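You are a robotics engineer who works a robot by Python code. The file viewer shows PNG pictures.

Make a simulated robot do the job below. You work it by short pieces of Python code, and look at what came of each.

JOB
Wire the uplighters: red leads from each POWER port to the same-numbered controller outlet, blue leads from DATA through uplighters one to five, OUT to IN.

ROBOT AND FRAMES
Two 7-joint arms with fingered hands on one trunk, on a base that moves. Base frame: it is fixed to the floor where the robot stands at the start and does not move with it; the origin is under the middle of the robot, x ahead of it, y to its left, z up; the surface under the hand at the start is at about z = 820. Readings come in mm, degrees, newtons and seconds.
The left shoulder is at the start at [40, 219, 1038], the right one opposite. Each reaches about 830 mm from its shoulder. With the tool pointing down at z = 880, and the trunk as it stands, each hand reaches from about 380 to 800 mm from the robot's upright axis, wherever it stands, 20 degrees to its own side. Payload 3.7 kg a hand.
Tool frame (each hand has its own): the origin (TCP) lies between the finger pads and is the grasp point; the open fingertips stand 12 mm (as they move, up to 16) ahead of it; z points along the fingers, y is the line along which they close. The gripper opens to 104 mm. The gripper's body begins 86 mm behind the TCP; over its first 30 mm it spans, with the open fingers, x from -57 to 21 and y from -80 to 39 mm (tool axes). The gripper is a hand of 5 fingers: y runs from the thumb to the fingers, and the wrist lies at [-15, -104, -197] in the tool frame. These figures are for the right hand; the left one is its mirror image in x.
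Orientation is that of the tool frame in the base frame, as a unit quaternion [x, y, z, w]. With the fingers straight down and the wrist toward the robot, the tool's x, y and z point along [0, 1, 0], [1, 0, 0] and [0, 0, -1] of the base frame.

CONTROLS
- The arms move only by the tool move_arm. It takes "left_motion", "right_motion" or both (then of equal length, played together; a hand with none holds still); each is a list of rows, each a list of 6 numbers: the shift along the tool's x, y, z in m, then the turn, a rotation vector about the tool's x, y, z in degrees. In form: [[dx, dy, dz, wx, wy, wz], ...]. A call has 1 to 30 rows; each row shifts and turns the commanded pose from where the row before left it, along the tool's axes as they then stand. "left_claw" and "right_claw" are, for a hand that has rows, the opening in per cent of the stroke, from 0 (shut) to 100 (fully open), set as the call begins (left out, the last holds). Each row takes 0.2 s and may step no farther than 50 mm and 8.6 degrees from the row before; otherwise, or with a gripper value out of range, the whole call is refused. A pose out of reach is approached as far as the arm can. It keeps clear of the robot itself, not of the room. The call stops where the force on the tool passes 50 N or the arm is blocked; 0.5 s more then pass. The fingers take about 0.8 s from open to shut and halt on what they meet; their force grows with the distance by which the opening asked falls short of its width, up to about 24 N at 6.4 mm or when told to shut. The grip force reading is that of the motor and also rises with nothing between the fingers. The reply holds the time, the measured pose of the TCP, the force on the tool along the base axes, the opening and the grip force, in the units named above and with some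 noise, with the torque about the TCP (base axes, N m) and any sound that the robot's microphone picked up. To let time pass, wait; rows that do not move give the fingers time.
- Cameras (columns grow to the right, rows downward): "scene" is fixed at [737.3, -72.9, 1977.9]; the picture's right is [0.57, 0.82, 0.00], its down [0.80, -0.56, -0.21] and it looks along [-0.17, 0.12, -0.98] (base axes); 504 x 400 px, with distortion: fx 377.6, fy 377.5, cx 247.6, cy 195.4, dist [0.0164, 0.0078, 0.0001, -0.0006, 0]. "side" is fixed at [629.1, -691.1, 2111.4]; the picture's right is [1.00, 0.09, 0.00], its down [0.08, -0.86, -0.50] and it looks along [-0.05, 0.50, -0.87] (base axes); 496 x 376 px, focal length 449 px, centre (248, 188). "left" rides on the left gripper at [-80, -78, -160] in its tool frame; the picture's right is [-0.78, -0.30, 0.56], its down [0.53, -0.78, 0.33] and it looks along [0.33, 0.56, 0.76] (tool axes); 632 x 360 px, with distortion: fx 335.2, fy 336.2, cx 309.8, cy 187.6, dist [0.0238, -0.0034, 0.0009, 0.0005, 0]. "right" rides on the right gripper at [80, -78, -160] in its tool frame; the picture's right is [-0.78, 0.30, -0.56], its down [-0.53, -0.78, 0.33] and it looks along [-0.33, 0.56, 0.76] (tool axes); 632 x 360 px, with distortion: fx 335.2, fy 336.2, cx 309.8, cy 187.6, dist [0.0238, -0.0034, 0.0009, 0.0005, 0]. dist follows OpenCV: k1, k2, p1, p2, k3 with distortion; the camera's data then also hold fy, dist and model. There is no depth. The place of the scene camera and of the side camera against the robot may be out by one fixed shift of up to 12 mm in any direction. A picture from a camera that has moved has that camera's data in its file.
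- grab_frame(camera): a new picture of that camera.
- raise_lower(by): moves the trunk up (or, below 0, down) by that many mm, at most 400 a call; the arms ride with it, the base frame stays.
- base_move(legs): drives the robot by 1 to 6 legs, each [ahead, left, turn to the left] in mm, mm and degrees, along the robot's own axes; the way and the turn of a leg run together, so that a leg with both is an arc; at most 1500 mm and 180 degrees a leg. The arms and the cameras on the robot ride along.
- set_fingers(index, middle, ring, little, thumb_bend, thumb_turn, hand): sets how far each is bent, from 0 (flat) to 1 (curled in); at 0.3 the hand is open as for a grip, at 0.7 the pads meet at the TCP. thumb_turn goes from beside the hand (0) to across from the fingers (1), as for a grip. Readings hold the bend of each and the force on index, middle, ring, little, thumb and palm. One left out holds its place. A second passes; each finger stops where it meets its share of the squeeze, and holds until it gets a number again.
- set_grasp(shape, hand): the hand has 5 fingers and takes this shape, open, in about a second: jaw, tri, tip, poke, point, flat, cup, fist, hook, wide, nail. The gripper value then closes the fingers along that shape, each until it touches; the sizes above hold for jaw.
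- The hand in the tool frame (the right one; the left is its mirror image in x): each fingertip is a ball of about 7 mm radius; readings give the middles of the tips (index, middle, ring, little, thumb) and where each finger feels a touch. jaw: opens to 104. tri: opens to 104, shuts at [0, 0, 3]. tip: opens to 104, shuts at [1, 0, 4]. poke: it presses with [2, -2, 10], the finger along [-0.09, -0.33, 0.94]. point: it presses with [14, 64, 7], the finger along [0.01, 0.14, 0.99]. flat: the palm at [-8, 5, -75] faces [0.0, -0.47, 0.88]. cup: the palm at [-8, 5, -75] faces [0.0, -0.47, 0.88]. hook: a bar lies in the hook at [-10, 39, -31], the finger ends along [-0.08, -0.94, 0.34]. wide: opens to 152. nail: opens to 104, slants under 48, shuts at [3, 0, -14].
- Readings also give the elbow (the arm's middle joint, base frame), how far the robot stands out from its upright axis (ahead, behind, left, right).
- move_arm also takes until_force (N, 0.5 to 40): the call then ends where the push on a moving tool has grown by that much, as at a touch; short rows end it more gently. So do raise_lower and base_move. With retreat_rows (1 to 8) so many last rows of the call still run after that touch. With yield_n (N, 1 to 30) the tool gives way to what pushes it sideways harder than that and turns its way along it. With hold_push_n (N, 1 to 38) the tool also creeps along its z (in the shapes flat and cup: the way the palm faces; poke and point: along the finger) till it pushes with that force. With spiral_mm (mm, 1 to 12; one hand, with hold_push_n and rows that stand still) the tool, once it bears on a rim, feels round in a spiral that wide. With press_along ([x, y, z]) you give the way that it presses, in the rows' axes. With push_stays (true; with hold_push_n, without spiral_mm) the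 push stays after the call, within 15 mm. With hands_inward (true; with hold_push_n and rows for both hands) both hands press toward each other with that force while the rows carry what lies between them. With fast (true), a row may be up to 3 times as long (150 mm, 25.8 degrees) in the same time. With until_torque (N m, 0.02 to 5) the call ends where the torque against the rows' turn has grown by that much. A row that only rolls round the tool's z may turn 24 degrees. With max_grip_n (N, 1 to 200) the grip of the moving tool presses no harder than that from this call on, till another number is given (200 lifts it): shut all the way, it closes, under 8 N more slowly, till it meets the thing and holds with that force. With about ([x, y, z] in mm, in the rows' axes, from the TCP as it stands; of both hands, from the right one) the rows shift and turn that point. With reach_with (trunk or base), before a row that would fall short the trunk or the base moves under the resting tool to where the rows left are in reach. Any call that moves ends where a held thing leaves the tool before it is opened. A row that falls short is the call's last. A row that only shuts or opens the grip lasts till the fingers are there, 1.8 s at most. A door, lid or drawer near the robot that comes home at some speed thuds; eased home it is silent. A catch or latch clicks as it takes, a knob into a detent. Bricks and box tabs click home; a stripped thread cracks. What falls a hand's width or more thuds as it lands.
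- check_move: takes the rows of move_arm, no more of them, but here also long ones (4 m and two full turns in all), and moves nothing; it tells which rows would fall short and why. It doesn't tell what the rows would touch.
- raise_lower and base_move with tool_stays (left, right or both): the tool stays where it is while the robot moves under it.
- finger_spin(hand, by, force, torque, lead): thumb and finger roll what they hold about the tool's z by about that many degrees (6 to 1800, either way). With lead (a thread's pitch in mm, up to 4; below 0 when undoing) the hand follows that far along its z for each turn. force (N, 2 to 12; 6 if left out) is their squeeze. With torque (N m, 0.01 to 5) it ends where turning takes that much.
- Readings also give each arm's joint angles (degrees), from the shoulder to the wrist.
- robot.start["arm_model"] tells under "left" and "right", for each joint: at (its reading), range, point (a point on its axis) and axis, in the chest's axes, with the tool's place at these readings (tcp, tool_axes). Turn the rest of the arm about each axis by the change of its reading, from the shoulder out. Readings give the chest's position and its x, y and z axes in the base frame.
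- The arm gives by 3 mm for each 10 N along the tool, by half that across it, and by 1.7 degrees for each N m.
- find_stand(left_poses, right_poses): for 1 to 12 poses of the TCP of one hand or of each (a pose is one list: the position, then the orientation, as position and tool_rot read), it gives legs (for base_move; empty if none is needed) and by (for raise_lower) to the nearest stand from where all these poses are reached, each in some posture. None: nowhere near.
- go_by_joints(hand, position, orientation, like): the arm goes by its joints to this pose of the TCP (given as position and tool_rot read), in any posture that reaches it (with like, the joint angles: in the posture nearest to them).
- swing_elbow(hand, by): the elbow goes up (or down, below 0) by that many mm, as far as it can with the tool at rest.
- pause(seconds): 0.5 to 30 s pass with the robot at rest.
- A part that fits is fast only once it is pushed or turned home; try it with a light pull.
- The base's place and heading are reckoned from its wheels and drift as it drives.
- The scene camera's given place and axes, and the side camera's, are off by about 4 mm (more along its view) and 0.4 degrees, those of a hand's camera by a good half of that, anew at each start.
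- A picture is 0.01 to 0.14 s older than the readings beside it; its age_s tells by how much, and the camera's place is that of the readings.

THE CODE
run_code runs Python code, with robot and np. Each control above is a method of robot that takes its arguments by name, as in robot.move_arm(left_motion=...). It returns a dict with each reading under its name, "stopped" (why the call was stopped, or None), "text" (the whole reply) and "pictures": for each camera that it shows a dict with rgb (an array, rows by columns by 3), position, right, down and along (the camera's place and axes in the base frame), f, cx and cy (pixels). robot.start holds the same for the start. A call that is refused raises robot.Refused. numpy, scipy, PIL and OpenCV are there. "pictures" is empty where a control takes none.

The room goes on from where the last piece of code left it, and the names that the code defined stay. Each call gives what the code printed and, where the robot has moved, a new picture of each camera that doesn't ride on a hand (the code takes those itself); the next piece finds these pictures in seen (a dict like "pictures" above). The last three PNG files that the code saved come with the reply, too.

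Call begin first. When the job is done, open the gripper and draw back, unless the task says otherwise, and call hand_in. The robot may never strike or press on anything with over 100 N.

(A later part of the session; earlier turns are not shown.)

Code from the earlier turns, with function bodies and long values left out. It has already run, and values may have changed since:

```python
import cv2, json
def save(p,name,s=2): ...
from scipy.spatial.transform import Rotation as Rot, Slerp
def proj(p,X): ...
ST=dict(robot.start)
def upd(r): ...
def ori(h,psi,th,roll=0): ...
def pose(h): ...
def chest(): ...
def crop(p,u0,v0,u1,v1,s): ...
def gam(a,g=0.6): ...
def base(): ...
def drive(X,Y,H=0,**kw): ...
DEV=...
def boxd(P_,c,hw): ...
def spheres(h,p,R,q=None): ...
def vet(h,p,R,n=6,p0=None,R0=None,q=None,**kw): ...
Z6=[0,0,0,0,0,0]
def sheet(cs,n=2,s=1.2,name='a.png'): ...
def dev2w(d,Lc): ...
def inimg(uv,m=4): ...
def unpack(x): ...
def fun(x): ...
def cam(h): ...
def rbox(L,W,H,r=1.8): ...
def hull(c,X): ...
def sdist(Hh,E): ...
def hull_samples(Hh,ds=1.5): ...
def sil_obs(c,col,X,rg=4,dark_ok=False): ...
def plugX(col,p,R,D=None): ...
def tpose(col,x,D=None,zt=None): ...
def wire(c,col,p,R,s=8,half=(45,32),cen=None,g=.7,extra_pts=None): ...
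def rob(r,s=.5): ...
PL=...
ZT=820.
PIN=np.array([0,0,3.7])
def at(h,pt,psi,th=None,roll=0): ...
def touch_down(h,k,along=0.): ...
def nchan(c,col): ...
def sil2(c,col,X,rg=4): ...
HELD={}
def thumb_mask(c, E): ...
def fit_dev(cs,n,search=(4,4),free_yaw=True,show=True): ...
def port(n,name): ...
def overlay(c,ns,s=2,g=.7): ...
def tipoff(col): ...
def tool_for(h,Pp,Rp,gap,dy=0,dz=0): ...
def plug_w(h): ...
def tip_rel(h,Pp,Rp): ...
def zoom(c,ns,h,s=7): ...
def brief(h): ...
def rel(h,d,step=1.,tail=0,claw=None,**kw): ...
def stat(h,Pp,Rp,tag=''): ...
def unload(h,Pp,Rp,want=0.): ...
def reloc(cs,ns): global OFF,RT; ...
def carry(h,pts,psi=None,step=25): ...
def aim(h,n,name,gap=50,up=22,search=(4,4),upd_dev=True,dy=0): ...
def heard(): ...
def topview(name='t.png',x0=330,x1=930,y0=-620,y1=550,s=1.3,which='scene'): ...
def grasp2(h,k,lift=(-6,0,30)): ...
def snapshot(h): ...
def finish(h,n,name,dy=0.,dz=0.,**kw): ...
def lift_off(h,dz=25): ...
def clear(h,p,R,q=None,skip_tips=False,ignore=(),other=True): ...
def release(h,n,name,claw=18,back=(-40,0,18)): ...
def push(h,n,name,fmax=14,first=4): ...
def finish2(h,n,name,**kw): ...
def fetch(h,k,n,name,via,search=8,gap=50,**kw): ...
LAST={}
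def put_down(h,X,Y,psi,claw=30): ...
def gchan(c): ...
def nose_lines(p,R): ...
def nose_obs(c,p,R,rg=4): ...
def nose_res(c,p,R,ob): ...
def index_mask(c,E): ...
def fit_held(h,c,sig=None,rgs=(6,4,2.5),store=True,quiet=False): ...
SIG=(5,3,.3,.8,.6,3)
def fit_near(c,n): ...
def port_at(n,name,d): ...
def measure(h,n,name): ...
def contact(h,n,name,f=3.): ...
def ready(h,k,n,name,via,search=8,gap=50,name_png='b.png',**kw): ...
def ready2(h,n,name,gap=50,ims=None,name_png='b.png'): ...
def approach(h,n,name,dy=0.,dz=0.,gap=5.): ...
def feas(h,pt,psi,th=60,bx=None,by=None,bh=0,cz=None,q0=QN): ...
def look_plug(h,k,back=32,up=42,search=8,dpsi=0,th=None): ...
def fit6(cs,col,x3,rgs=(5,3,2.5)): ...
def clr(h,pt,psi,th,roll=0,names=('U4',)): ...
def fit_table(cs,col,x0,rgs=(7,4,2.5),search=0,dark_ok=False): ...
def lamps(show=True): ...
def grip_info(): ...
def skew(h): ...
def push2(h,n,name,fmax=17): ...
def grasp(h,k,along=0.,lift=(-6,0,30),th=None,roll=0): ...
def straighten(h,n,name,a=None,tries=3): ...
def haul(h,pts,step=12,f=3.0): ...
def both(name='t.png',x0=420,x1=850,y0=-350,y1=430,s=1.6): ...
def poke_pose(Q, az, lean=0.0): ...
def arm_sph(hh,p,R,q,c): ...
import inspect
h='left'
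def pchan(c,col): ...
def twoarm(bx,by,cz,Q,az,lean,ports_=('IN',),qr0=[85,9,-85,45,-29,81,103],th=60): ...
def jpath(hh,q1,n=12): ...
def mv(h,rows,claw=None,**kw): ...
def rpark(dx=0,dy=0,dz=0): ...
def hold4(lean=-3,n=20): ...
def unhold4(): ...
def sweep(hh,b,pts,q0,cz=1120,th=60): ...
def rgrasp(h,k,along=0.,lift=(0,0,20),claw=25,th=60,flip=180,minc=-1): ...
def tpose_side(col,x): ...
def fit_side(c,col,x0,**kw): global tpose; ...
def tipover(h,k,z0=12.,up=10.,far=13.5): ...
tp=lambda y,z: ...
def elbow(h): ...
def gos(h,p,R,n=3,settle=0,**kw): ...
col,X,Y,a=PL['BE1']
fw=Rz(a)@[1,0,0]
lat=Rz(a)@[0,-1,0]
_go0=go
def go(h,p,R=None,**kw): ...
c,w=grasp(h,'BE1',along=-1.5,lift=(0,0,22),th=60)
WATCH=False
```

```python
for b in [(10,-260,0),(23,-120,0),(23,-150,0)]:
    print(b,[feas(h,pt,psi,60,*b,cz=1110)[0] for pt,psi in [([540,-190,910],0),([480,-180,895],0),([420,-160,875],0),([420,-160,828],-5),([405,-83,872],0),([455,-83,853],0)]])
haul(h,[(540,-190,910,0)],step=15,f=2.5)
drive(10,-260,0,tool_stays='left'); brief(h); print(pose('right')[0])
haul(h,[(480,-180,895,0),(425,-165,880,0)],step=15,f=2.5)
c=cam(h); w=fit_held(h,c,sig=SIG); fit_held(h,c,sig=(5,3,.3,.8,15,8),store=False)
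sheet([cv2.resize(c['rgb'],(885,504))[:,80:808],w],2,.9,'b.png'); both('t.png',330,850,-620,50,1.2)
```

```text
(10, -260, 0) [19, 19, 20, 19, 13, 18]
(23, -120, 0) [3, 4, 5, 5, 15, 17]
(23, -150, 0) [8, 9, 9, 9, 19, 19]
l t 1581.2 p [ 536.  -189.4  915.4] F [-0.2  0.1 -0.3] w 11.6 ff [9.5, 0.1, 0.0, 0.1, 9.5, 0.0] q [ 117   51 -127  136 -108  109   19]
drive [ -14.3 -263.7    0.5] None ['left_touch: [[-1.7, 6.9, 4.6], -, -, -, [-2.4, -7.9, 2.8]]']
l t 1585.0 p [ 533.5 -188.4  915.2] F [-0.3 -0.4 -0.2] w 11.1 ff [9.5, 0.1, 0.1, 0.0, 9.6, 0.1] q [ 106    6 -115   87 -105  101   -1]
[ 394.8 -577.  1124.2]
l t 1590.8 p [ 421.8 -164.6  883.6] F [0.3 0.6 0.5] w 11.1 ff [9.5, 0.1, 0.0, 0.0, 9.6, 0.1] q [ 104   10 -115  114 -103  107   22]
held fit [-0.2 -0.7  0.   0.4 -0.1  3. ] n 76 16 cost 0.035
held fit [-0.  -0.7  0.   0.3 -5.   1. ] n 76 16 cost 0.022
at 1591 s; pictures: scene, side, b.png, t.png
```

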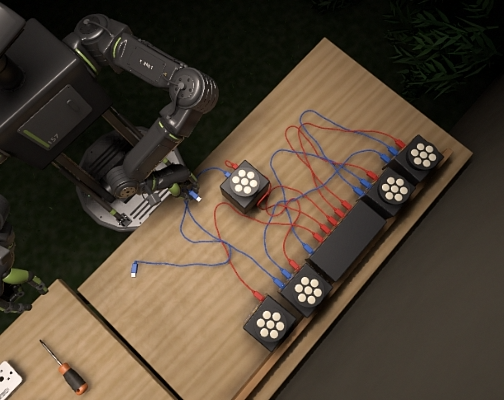

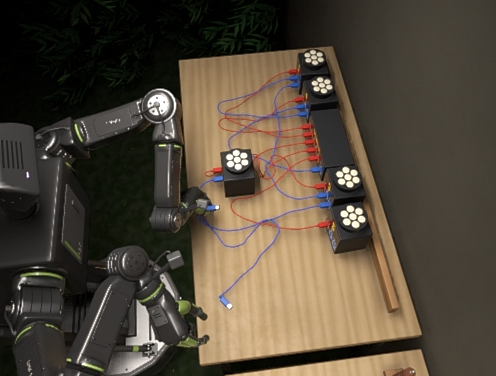

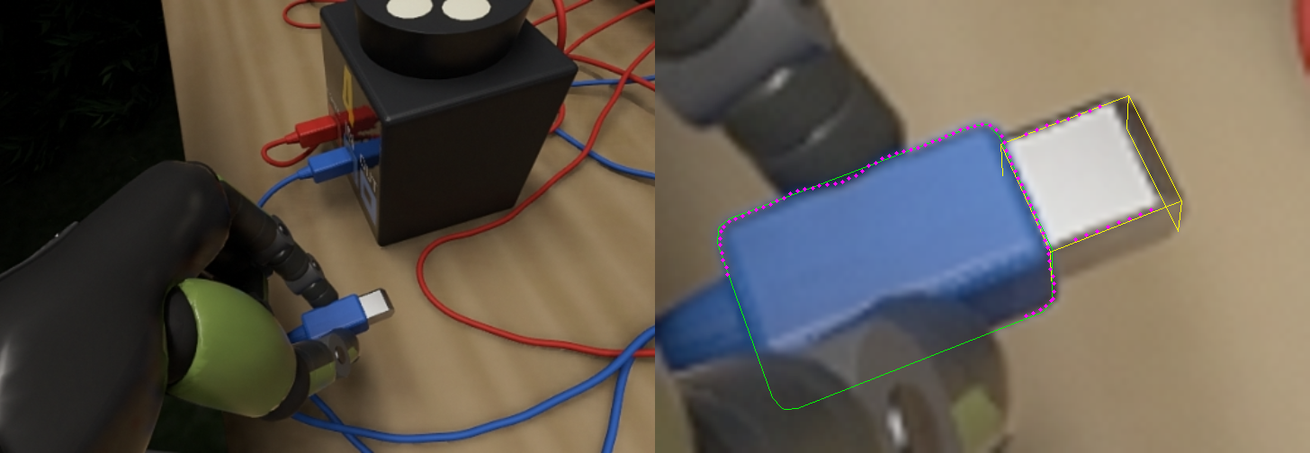

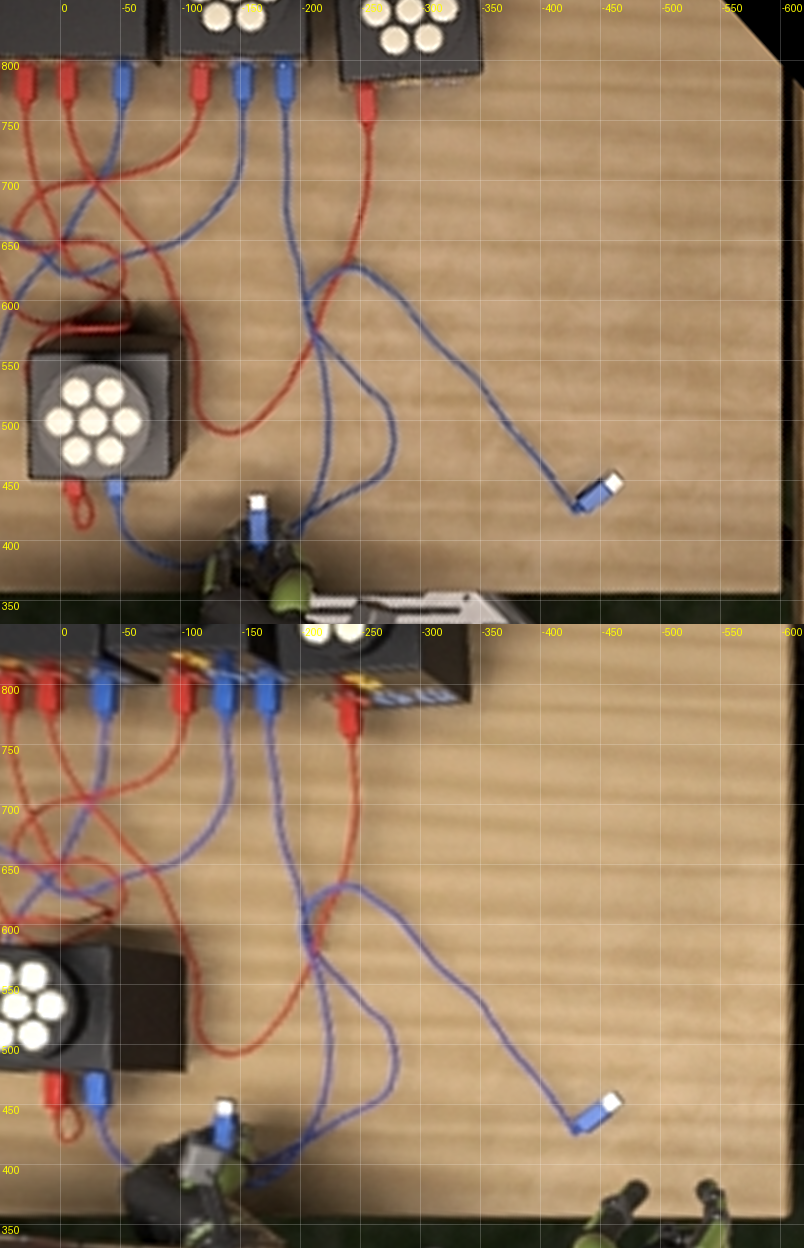

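```python
reloc([cam(h)],['U4'])
haul(h,[(438,-145,862,0)],step=12,f=2.5)
H=HELD[h]; R=H['R'].T
go(h,np.array([438,-145,ZT+15])-R@H['p'],R,settle=2,step=8,minc=-3)
r=rel(h,[0,0,-12],until_force=2.2); p,R=pose(h); print(p+R@PIN)
mv(h,[Z6]*5,21); brief(h); c=cam(h); pp,PR=plug_w(h)
x,n,cost=fit_table([c],'b',[pp[0],pp[1],0],search=0); print(x,n,cost,pp)
sheet([gam(wire(c,'b',*tpose('b',x),6,(60,40)),.8),cv2.resize(c['rgb'],(843,480))[:,60:780]],2,.9,'b.png')
```

```text
reloc: nothing seen
l t 1592.4 p [ 433.1 -145.4  867.6] F [-0.6  0.9 -0.4] w 11.1 ff [9.5, 0.0, 0.0, 0.1, 9.6, 0.1] q [ 104   15 -119  116 -109  103   17]
  >> stopped in row 12 (force) 
[ 436.1 -145.1  828.4]
l t 1598.7 p [ 434.2 -144.8  831.6] F [0.1 0.7 1.6] w 23.9 ff [0.1, 0.0, 0.0, 0.0, 0.6, 0.1] q [ 100   13 -122  113 -113  101   19]
[ 441.1 -143.8    2.4] 54 0.07 [ 438.  -145.4  826.2]
at 1599 s; pictures: scene, side, b.png
```

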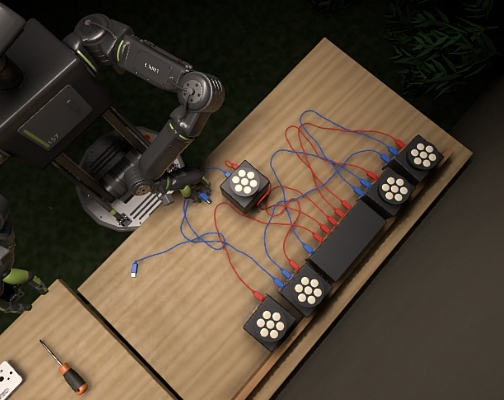

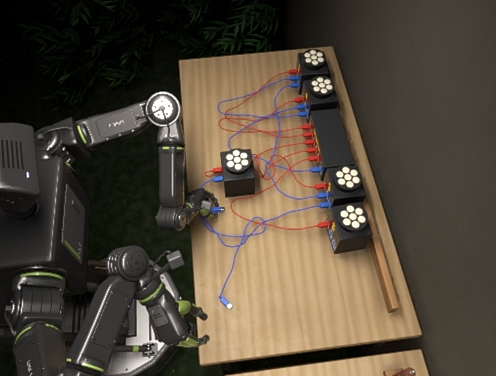

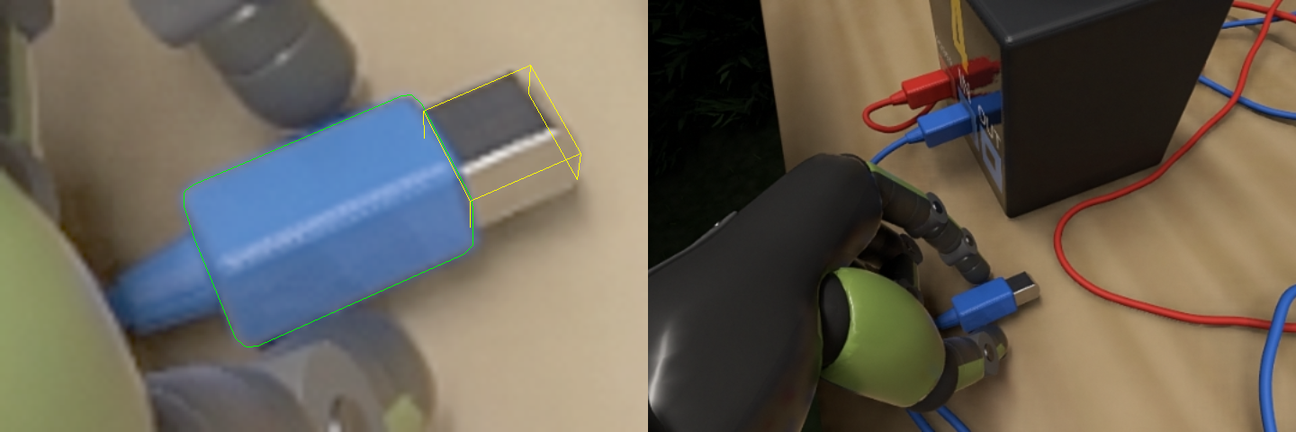

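```python
rel(h,[2.5,1.,0.4],tail=1)
p,R=pose(h); PL['BE1'][1:]=[440.5,(p+R@PIN)[1],0.]
mv(h,[Z6]*5,0); brief(h); print(ST[h+'_fingertips'])
cl,w=grasp2(h,'BE1',lift=(0,0,20))
fit_held(h,cl,sig=(5,3,.3,10,12,8),store=False)
save(w,'b.png',1); both('t.png',330,750,-520,50,1.4)
```

```text
l t 1601.3 p [ 436.7 -144.8  831.9] F [-0.1  0.6 -0.2] w 11.3 ff [9.5, 0.1, 0.0, 0.0, 9.9, 0.0] q [ 100   13 -122  113 -113  100   19]
[[-0.9, 12.1, 3.5], [8.8, -2.9, -54.5], [24.8, -5.9, -63.2], [35.3, -8.4, -69.2], [1.1, -13.1, 3.5]]
l t 1602.5 p [ 436.5 -142.7  853.8] F [0.  0.  0.7] w 12.4 ff [9.3, 0.0, 0.0, 0.0, 9.2, 0.0] q [ 102   14 -120  114 -111  102   17]
[[-1.5, 7.5, 3.0], None, None, None, [-0.2, -7.8, 3.7]]
held fit [ 0.7  0.6 -0.1 -1.   0.1  1.6] n 78 16 cost 0.149
held fit [ 0.6  0.3 -0.  -9.   2.7  2.3] n 80 16 cost 0.026
at 1603 s; pictures: scene, side, b.png, t.png
```

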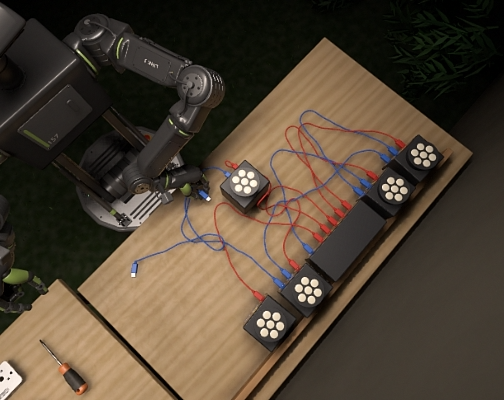

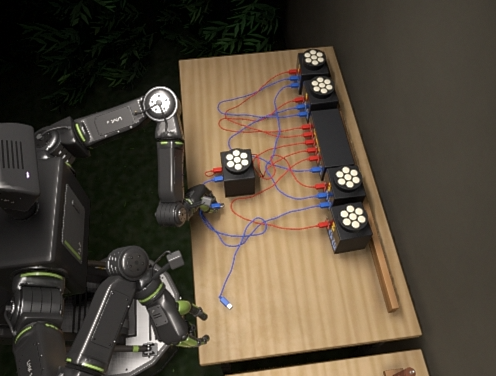

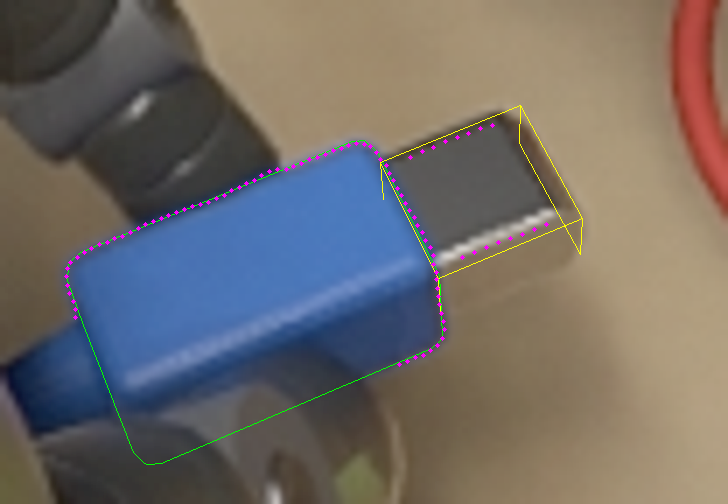

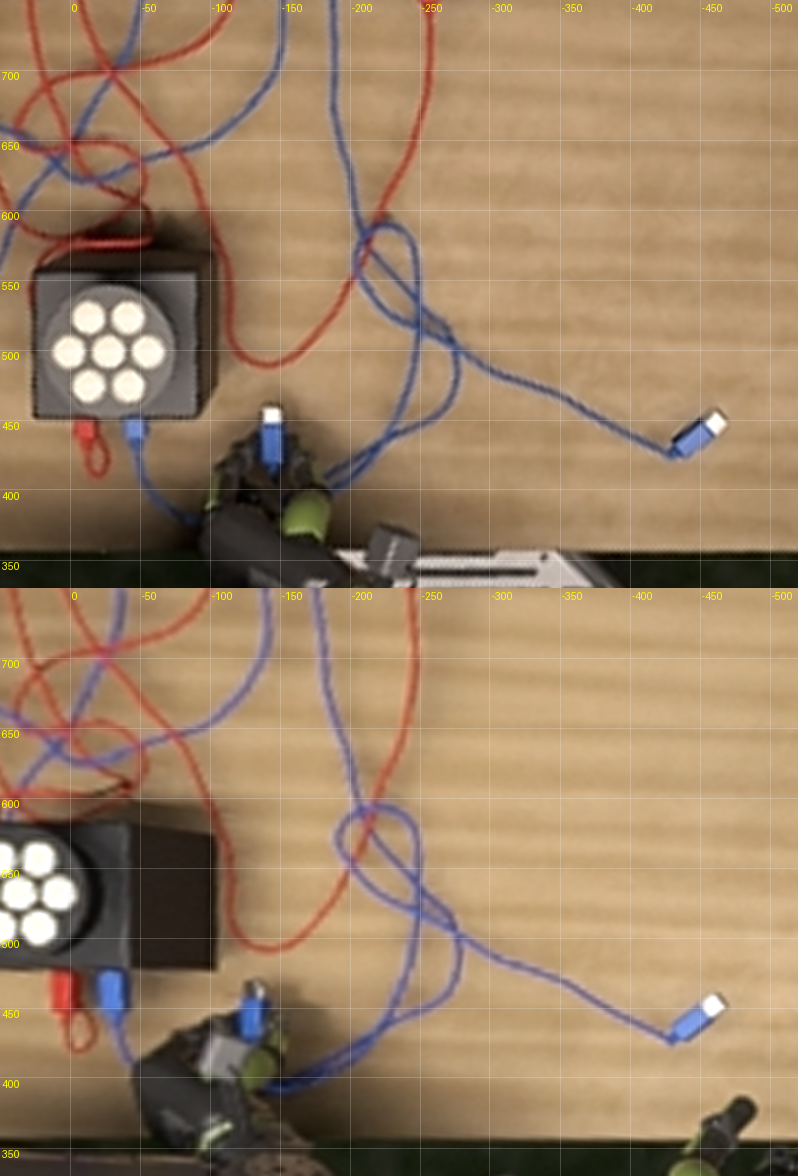

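```python
haul(h,[(415,-130,868,0),(405,-88,874,0)],step=12,f=2.5)
drive(23,-128,0,tool_stays='left'); brief(h)
mv(h,[Z6]*2); c=cam(h); reloc([c],['U4']); c=cam(h); reloc([c],['U4']); c=cam(h)
w=fit_held(h,c,sig=(5,3,.3,10,12,8),store=False); print(base(),chest()[0])
save(overlay(c,['U4']),'a.png',1); save(w,'b.png',1)
```

```text
l t 1606.6 p [399.  -88.7 877.2] F [-0.8 -0.9 -0.5] w 12.4 ff [9.4, 0.1, 0.1, 0.0, 9.5, 0.1] q [ 109   23 -124  130 -112  102   20]
drive [  18.1 -134.2    0.5] None ['left_touch: [[-0.4, 7.7, 3.0], -, -, -, [-0.4, -8.2, 2.7]]']
l t 1610.0 p [399.5 -84.9 877.5] F [0.8 0.4 0.2] w 12.4 ff [9.4, 0.0, 0.0, 0.0, 9.5, 0.0] q [ 103   -1 -112  116  -98  110   31]
reloc [0.1 4.1 0.3] [('U4', 34, 5)] 0.1
reloc [-0.  -0.1  0.1] [('U4', 36, 5)] 0.05
held fit [-0.9  0.7  0.  -7.3  3.4  1.6] n 78 16 cost 0.025
(np.float64(17.43510426744721), np.float64(-135.3691782831825), np.float64(0.16820190157740278)) [  21.4 -133.5 1103.9]
at 1611 s; pictures: scene, side, a.png, b.png
```

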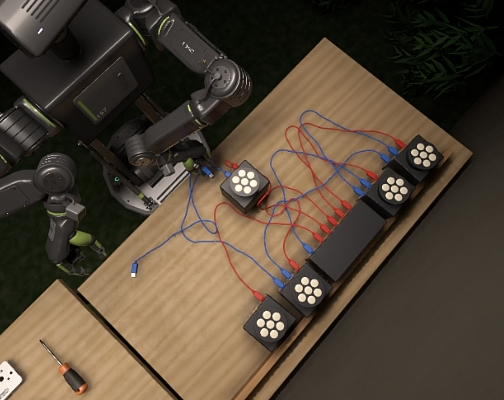

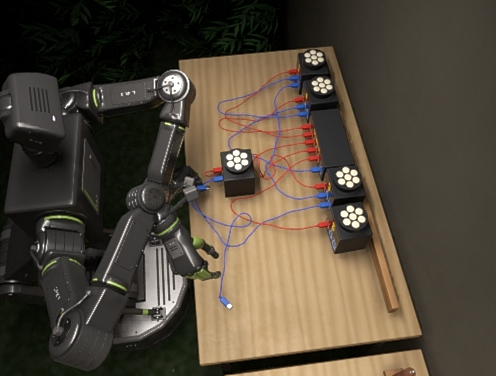

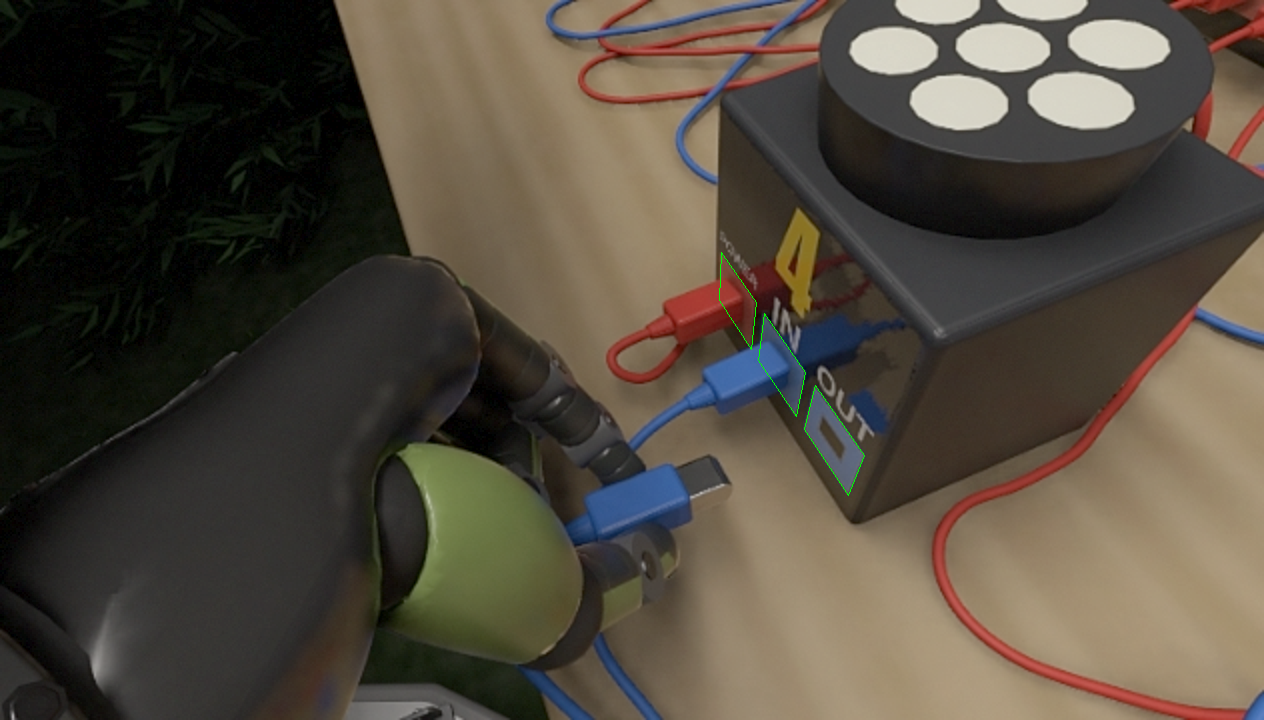

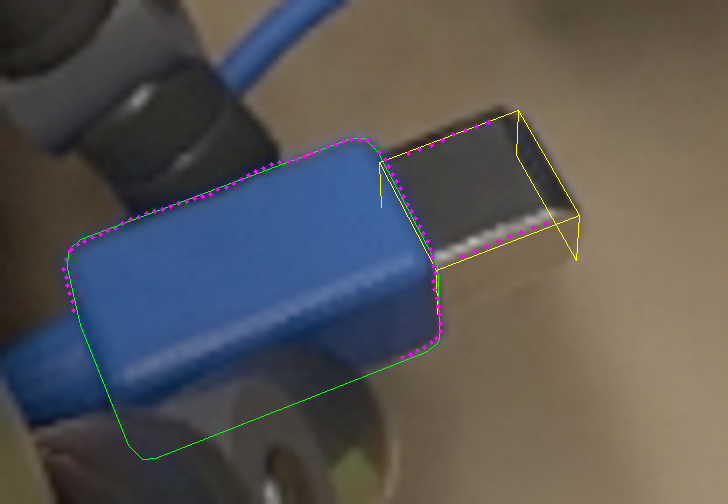

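```python
H=HELD[h]; H['R0']=H['R0']@Rot.from_rotvec([-9,0,0],degrees=True).as_matrix(); H['x']=np.zeros(6); fit_held(h,c)
hold4()
cl,w1=aim(h,'U4','OUT',gap=45,up=22); fit_held(h,cl,sig=(5,3,.3,10,12,8),store=False); cr=cam('right'); p,R=plug_w(h)
sheet([w1[:480,:720],gam(wire(cr,'b',p,R,8,(45,30)),.8)],2,1,'a.png'); save(gam(cr['rgb']),'b.png',1.4); brief(h); print(clear(h,*pose(h),np.array(ST[h+'_joint angles'])))
Pp,Rp=port('U4','OUT'); print(vet(h,*tool_for(h,Pp,Rp,-13,0,.7)))
```

```text
held fit [-0.9  0.7  0.   0.2  0.  -0.2] n 78 16 cost 0.026
2.752837336261467e-13 28.96156656054262 (65.5, 'other', 2)
  >> None ['left_touch: [[-0.2, 8.6, 2.8], -, -, -, [-0.3, -7.9, 3.6]]']
  >> stopped in row 12 (force) 
r t 1623.5 p [533.8 -51.2 962.3] F [ 1.1 -0.6 18.8] w 0.0 ff [19.2, 0.1, 0.1, 0.1, 0.0, 0.1] q [ 90   7 -91  44 -30  78 102]
held fit [-1.3  3.9  0.   0.   0.  -0.3] n 64 16 cost 0.063
U4 fit [470.8 -48.6  -0. ] shift [-1.   0.6 -0. ] dz -0.45 edges 28 leds 4 cost 0.14
held fit [-1.4  4.   0.   0.8  3.2  1.7] n 69 16 cost 0.064
l t 1625.7 p [397.9 -86.5 879.7] F [-0.   0.4 -0.6] w 12.3 ff [9.2, 0.0, 0.0, 0.0, 9.3, 0.1] q [ 101   -6 -114  111  -95  115   30]
(44.6, 'table', 1)
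((4.8, 'U4', 0), np.float64(0.0), 11, array([ 107.2,   -9.4, -125.6,  100.8,  -94.4,  100.9,   20.1]))
at 1626 s; pictures: scene, side, a.png, b.png
```

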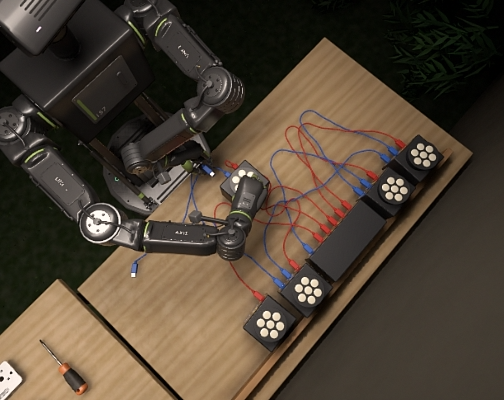

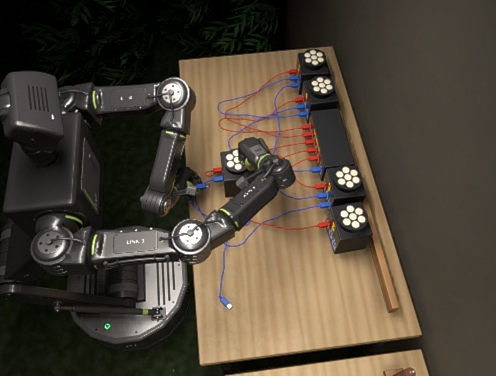

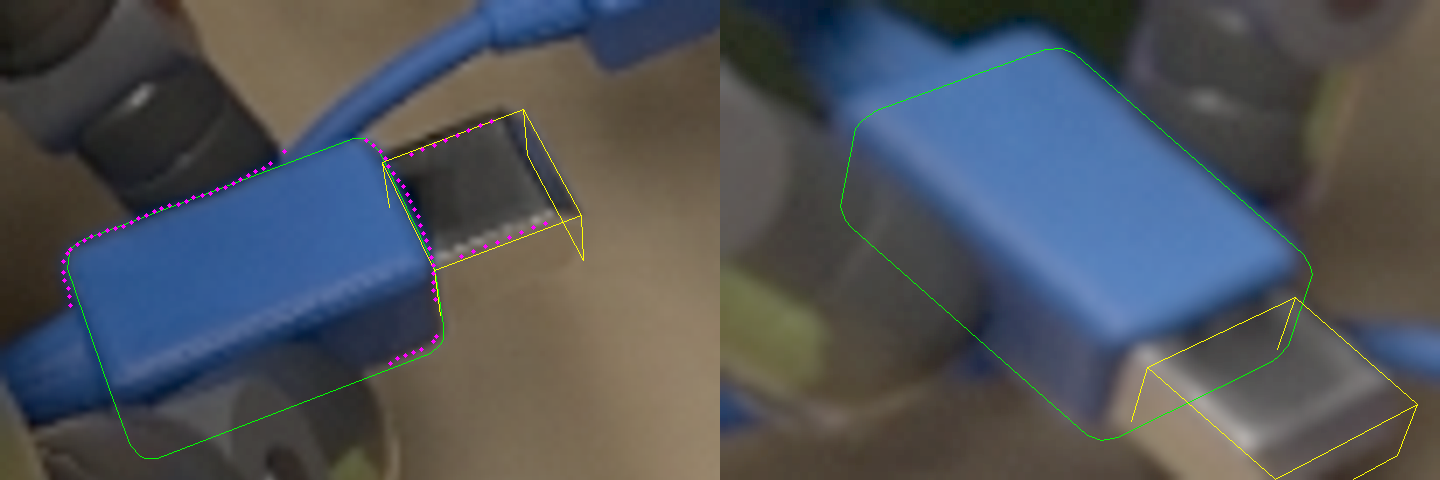

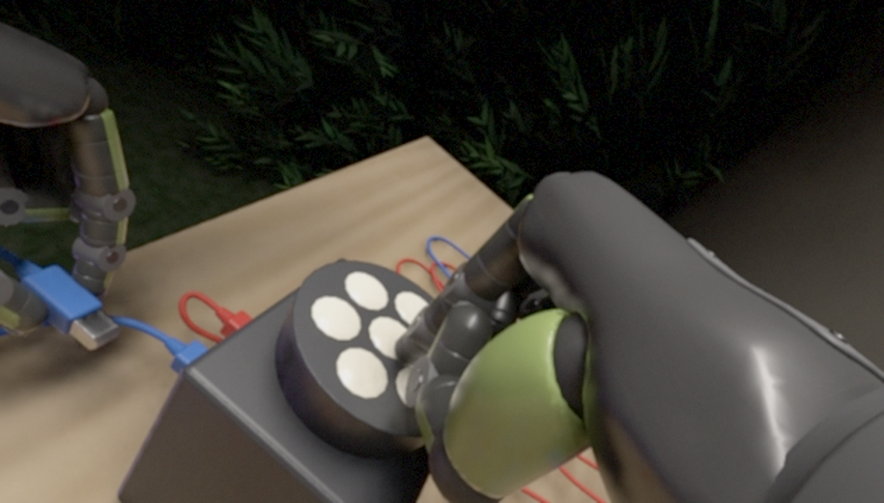

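```python
for i in range(2): mv(h,[Z6]); fit_held(h,cam(h))
w2=approach(h,'U4','OUT'); print(skew(h))
save(gam(w2,.8),'b.png',1.3)
```

```text
held fit [-1.3  4.   0.   0.   0.1 -0.3] n 68 16 cost 0.059
held fit [-1.3  3.9  0.   0.   0.  -0.2] n 65 16 cost 0.061
  seen: tip [-12.7  -2.1   2.5] ang [ 0.6  0.1 -0.2] dev shift [ 0.9 -0.4] 26
  seen: tip [-3.7  0.9  0.1] ang [ 1.   0.1 -0.1] dev shift [0. 0.] 0
  seen: tip [-6.9  0.9  0.6] ang [0.9 0.1 1. ] dev shift [0.8 0.4] 23
  seen: tip [-5.9  0.6  1.7] ang [0.8 0.1 1.8] dev shift [ 1. -1.] 19
1.6
at 1633 s; pictures: scene, side, b.png
```

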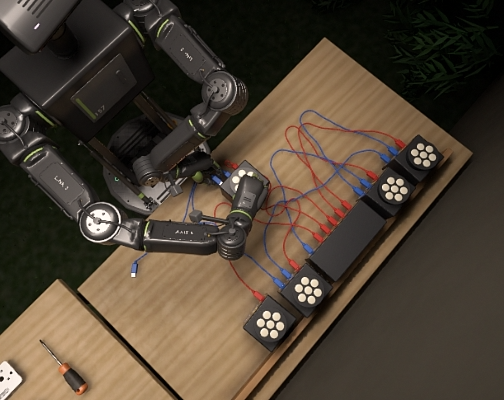

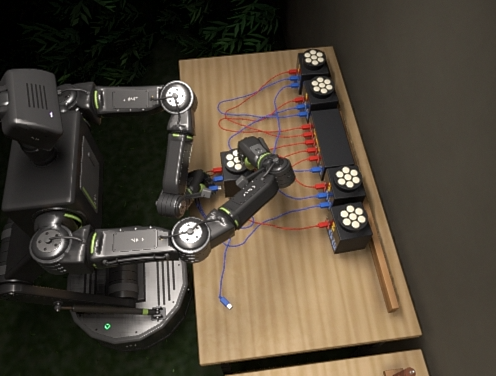

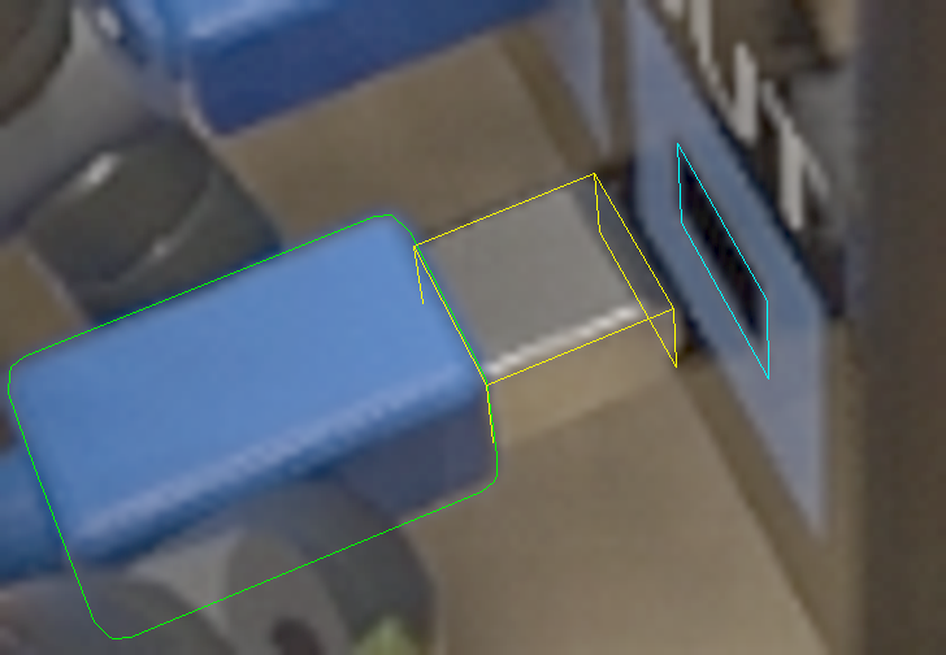

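```python
rel(h,[0,0,-1.2],tail=1)
t,a,w3=contact(h,'U4','OUT',2.6); print(skew(h),ST.get(h+'_touch')); save(gam(w3,.8),'b.png',1.3)
```

```text
>> stopped in row 10 (force) 
first tip [ 2.5 -0.7 -0.6] F [ 0.8 -0.3  0. ] ff [14.5, 0.0, 0.0, 0.0, 14.6, 0.0] w 12.0
  seen: tip [ 0.1 -1.  -0.5] ang [ 1.2  0.1 -2.7] dev shift [0.5 0.3] 16
-1.9 [[-1.7, 8.4, 3.6], None, None, None, [0.0, -6.3, 2.7]]
at 1636 s; pictures: scene, side, b.png
```

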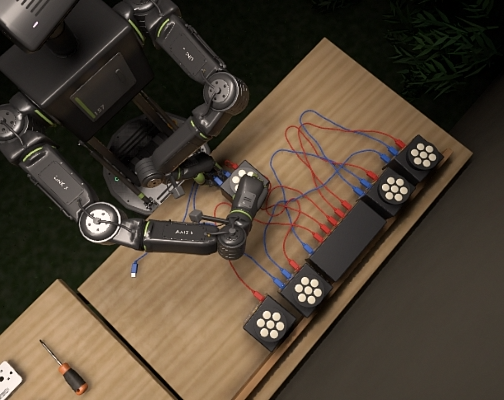

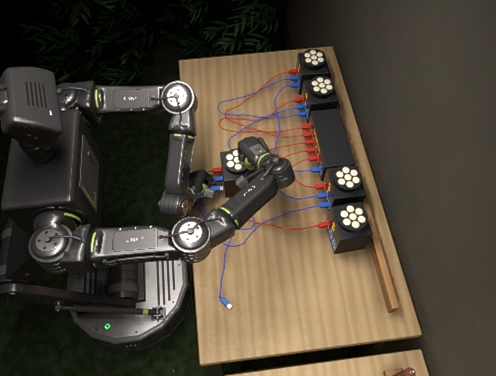

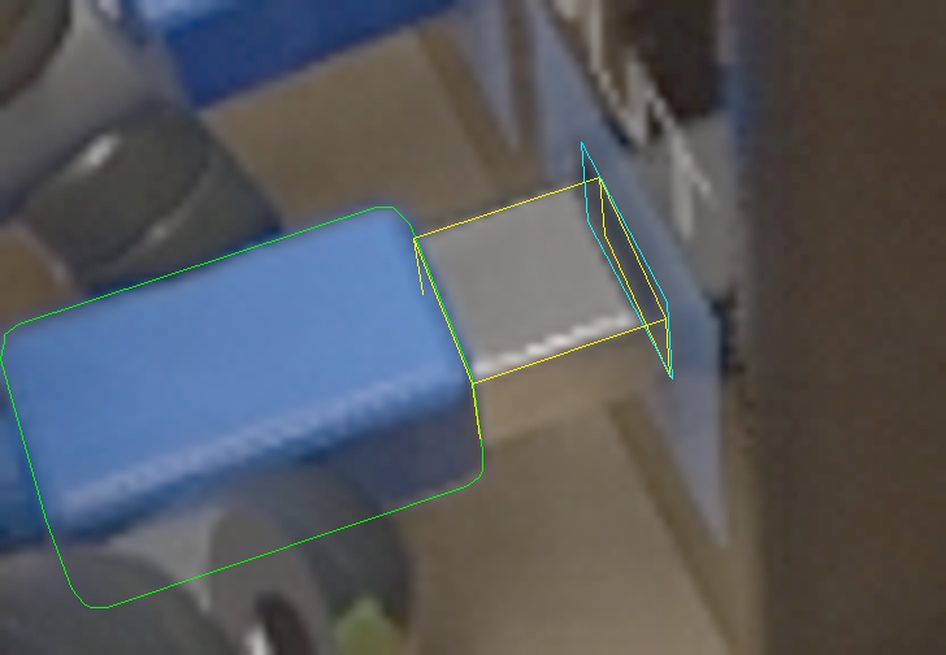

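```python
rel(h,[-3.5,0,0],step=2,tail=0); rel(h,[0,1.3,0.2],tail=2); t,a,w2=measure(h,'U4','OUT'); print(skew(h))
t,a,w3=contact(h,'U4','OUT',2.8); print(skew(h),ST.get(h+'_touch')); sheet([gam(w2,.8),gam(w3,.8)],2,1,'b.png')
```

```text
seen: tip [-3.   1.4 -1. ] ang [ 1.1  0.  -0.3] dev shift [0.1 0. ] 23
0.29999999999999993
  >> stopped in row 9 (force) 
first tip [5.3 1.6 1.2] F [-1.   0.3 -0.5] ff [18.0, 0.0, 0.0, 0.0, 17.5, 0.0] w 10.3
  seen: tip [ 6.4 -0.3  1. ] ang [ 0.5  0.2 -2.2] dev shift [0. 0.] 0
0.4 [[-1.3, 9.4, 2.8], None, None, None, [-0.4, -7.4, 3.9]]
at 1641 s; pictures: scene, side, b.png
```

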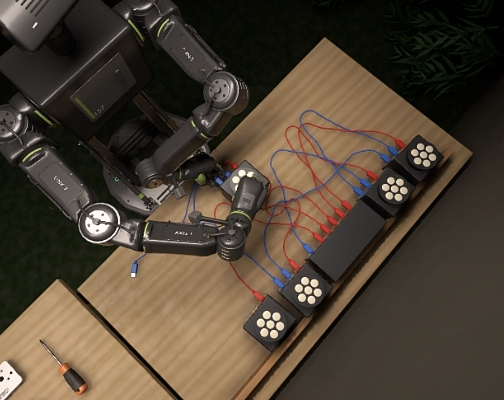

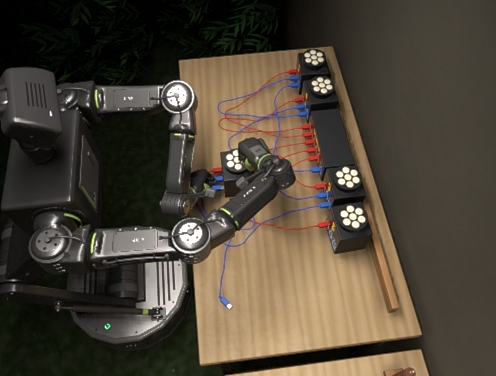

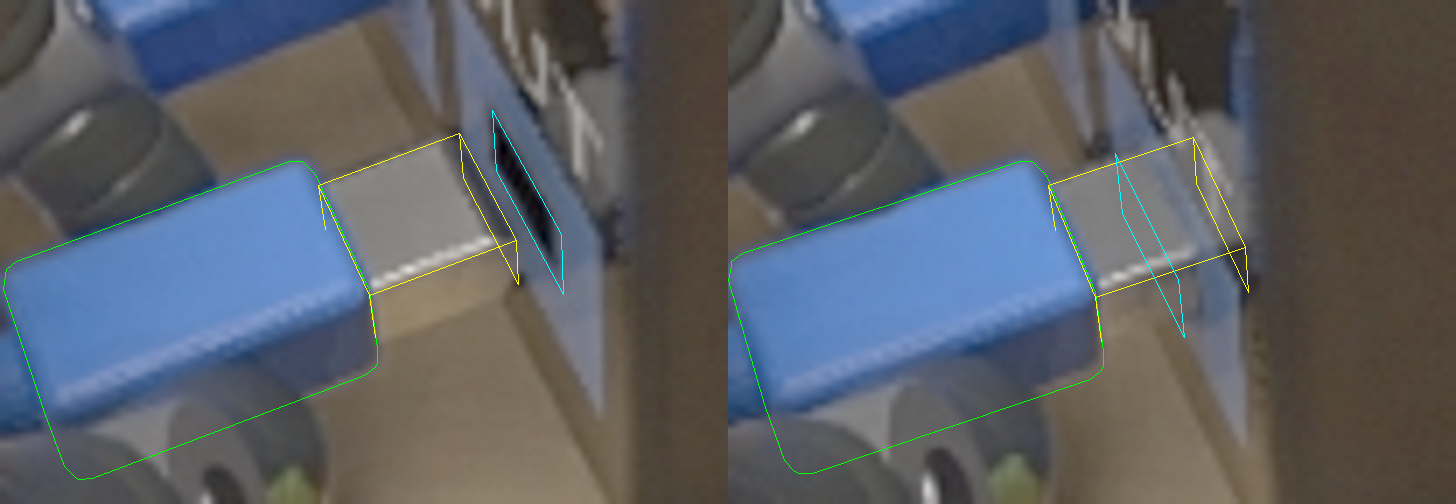

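```python
src=inspect.getsource(push2).replace("(snap and -F[0]>8.5)","(snap and -F[0]>11 and not heard())"); exec(src)
res=finish2(h,'U4','OUT'); brief('right'); print(DEV['U4'])
```

```text
>>  ['heard: snap']
6.8/-1.0:[-4.6  1.8  0.5]k-0.2 9.5/-0.4:[-5.5  0.7 -1.4]k0.5 11.2/-0.3:[-6.7  1.6  0.9]k0.5 13.7/-0.1:[-9.9  0.8 -0.7]k-0.8 14.1/-0.3:[-11.8   2.4  -0.7]k-0.8 13.8/-1.0:[-12.7   3.1  -0.1]k-0.8 15.9/-1.2:[-8.4  1.6  0. ]k-0.1S 17.1/-2.2:[-9.9  1.2  1.1]k-0.1 16.8/-2.7:[-12.4   1.4  -2.2]k-1.0
RESULT snap
l t 1655.6 p [454.9 -85.8 857. ] F [ 0.6 -0.4 -0.6] w 20.2 ff [0.0, 0.0, 0.0, 0.0, 0.0, 0.0] q [  95   -3 -114  101 -106  116   18]
U4 fit [471.8 -49.6   0.1] shift [ 1.  -1.   0.1] dz 0.02 edges 25 leds 4 cost 0.03
r t 1658.5 p [533.7 -55.  962.2] F [ 0.5 -5.3 19.8] w 0.0 ff [20.0, 0.0, 0.0, 0.0, 0.1, 0.0] q [ 90   7 -91  45 -30  78 103]
[np.float64(471.79278608966115), np.float64(-49.570945836330885), np.float64(0.0636234599420562)]
at 1658 s; pictures: scene, side, a.png
```

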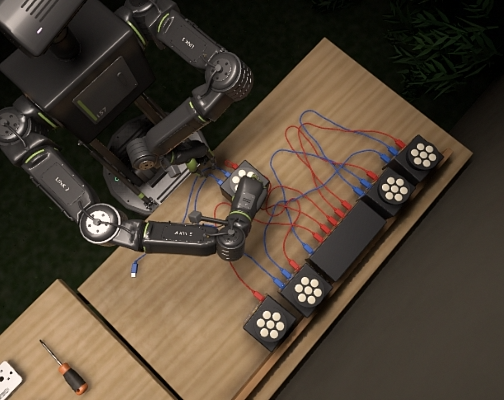

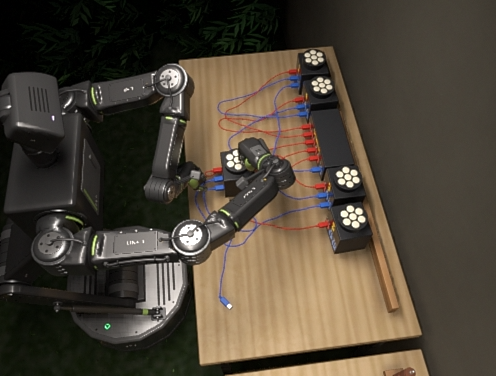

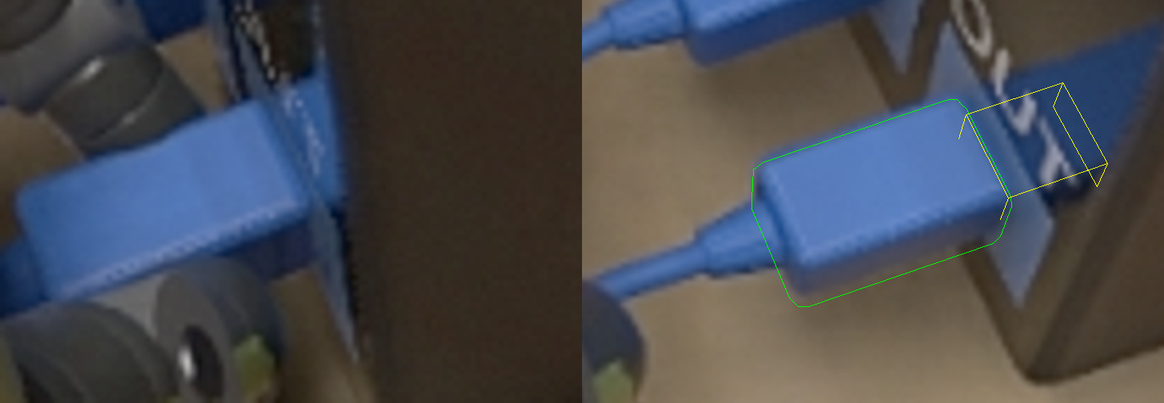

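```python
def graze(h,n,names,pinchY,dx=-22,z=893,th=60,s=7,win=(40,30)):
    X,Y,a=DEV[n]; P=dev2w(DEV[n],[dx,pinchY,z]); go(h,*at(h,P,a,th),settle=3,minc=3); c=cam(h); out=[]
    for nm in names:
        Pp,Rp=port(n,nm); u=np.round(proj(c,Pp+Rp@[-6,0,3])).astype(int)
        a_=np.pad(c['rgb'],((60,60),(60,60),(0,0)))
        im=gam(crop(a_,u[0]+60-win[0],u[1]+60-win[1],u[0]+60+win[0],u[1]+60+win[1],s),.7).copy(); cv2.putText(im,n+' '+nm,(6,26),0,.9,(255,255,0),2); out.append(im)
    return c,out
mv(h,[Z6]*2,27)
c,ims=graze(h,'U4',['POWER','IN','OUT'],20,dx=-24)
sheet(ims,3,.9,'a.png'); save(c,'b.png',1.6)
```

```text
at 1661 s; pictures: scene, side, a.png, b.png
```

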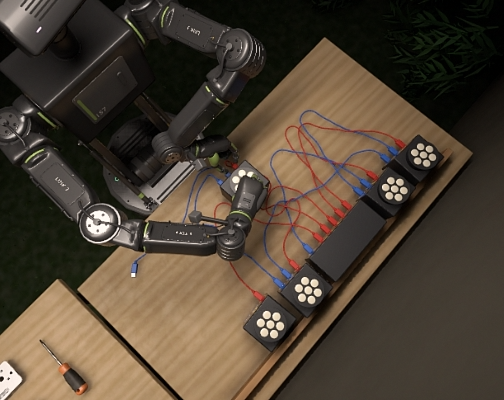

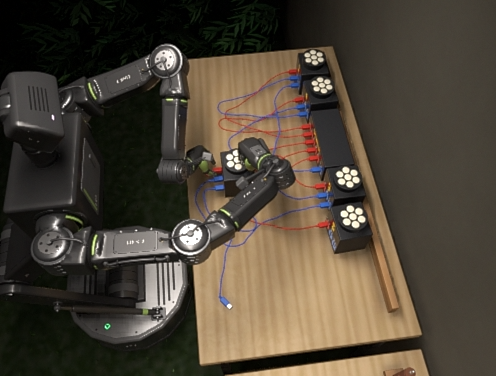

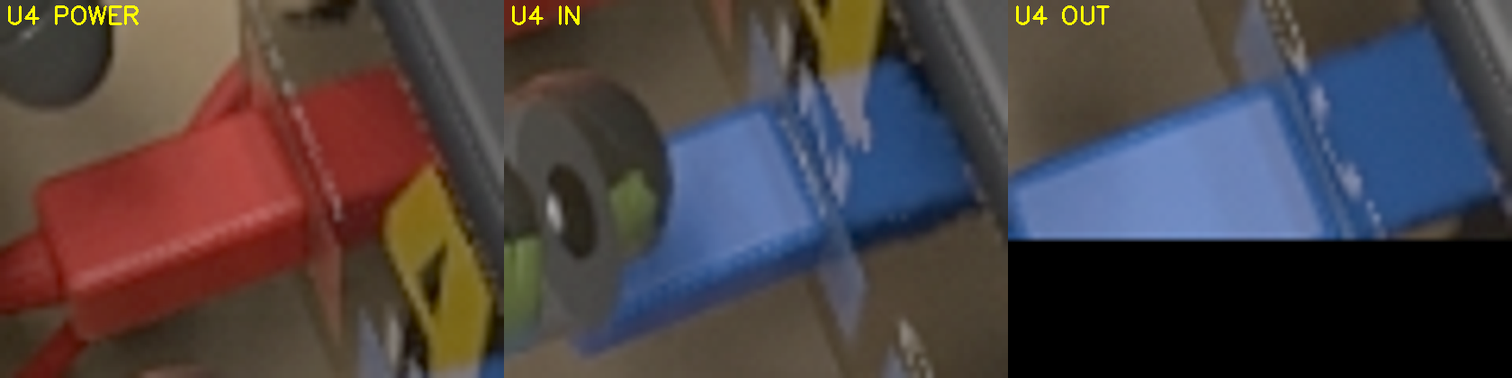

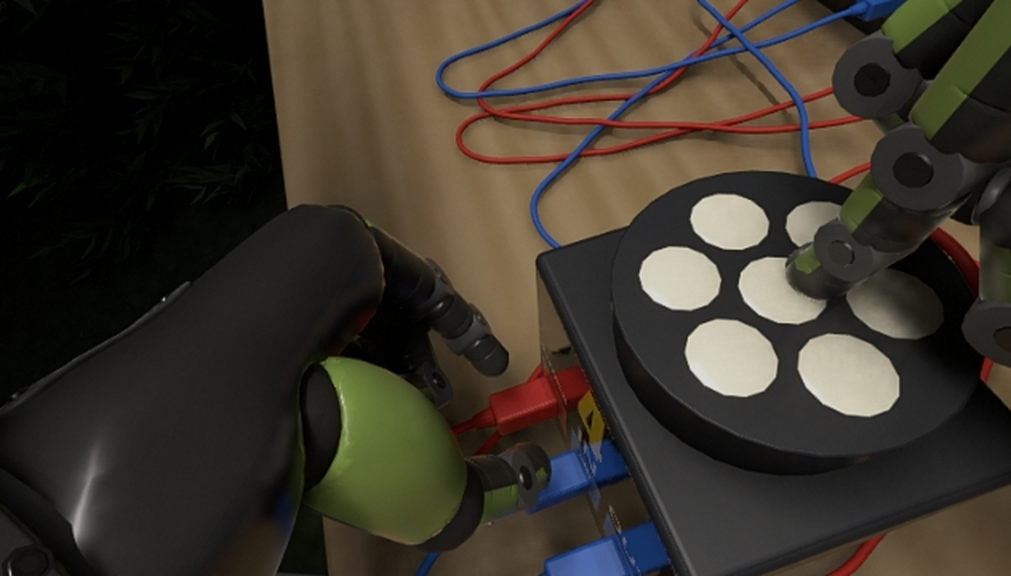

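```python
go(h,*at(h,[415,-20,920],0,60),settle=0,minc=3)
unhold4()
go(h,[420,-10,960],ori(h,-5,60),settle=0)
go(h,[470,60,1060],ori(h,-15,55),settle=1)
upd(robot.set_grasp(shape='tip',hand='right'))
print(lamps(False))
both('t.png',330,850,-600,100,1.5)
```

```text
rpark [ 433. -448. 1090.] 3.458790742421069e-13 2.9971672275965773 (95.9, 'other', 2)
  >> None []
{('scene', 'U3'): array([ 794.8, -154.4,    0.1]), ('scene', 'U5'): array([ 778.2, -287.5,    3.2]), ('scene', 'U4'): array([473.3, -50.1,   0.3]), ('side', 'U1'): array([795.1, 215.1,   2. ]), ('side', 'U3'): array([ 795.1, -154.3,   -0.3]), ('side', 'U5'): array([ 778. , -288.7,    3.3]), ('side', 'U4'): array([471.9, -49.3,   0.1])}
at 1673 s; pictures: scene, side, t.png
```

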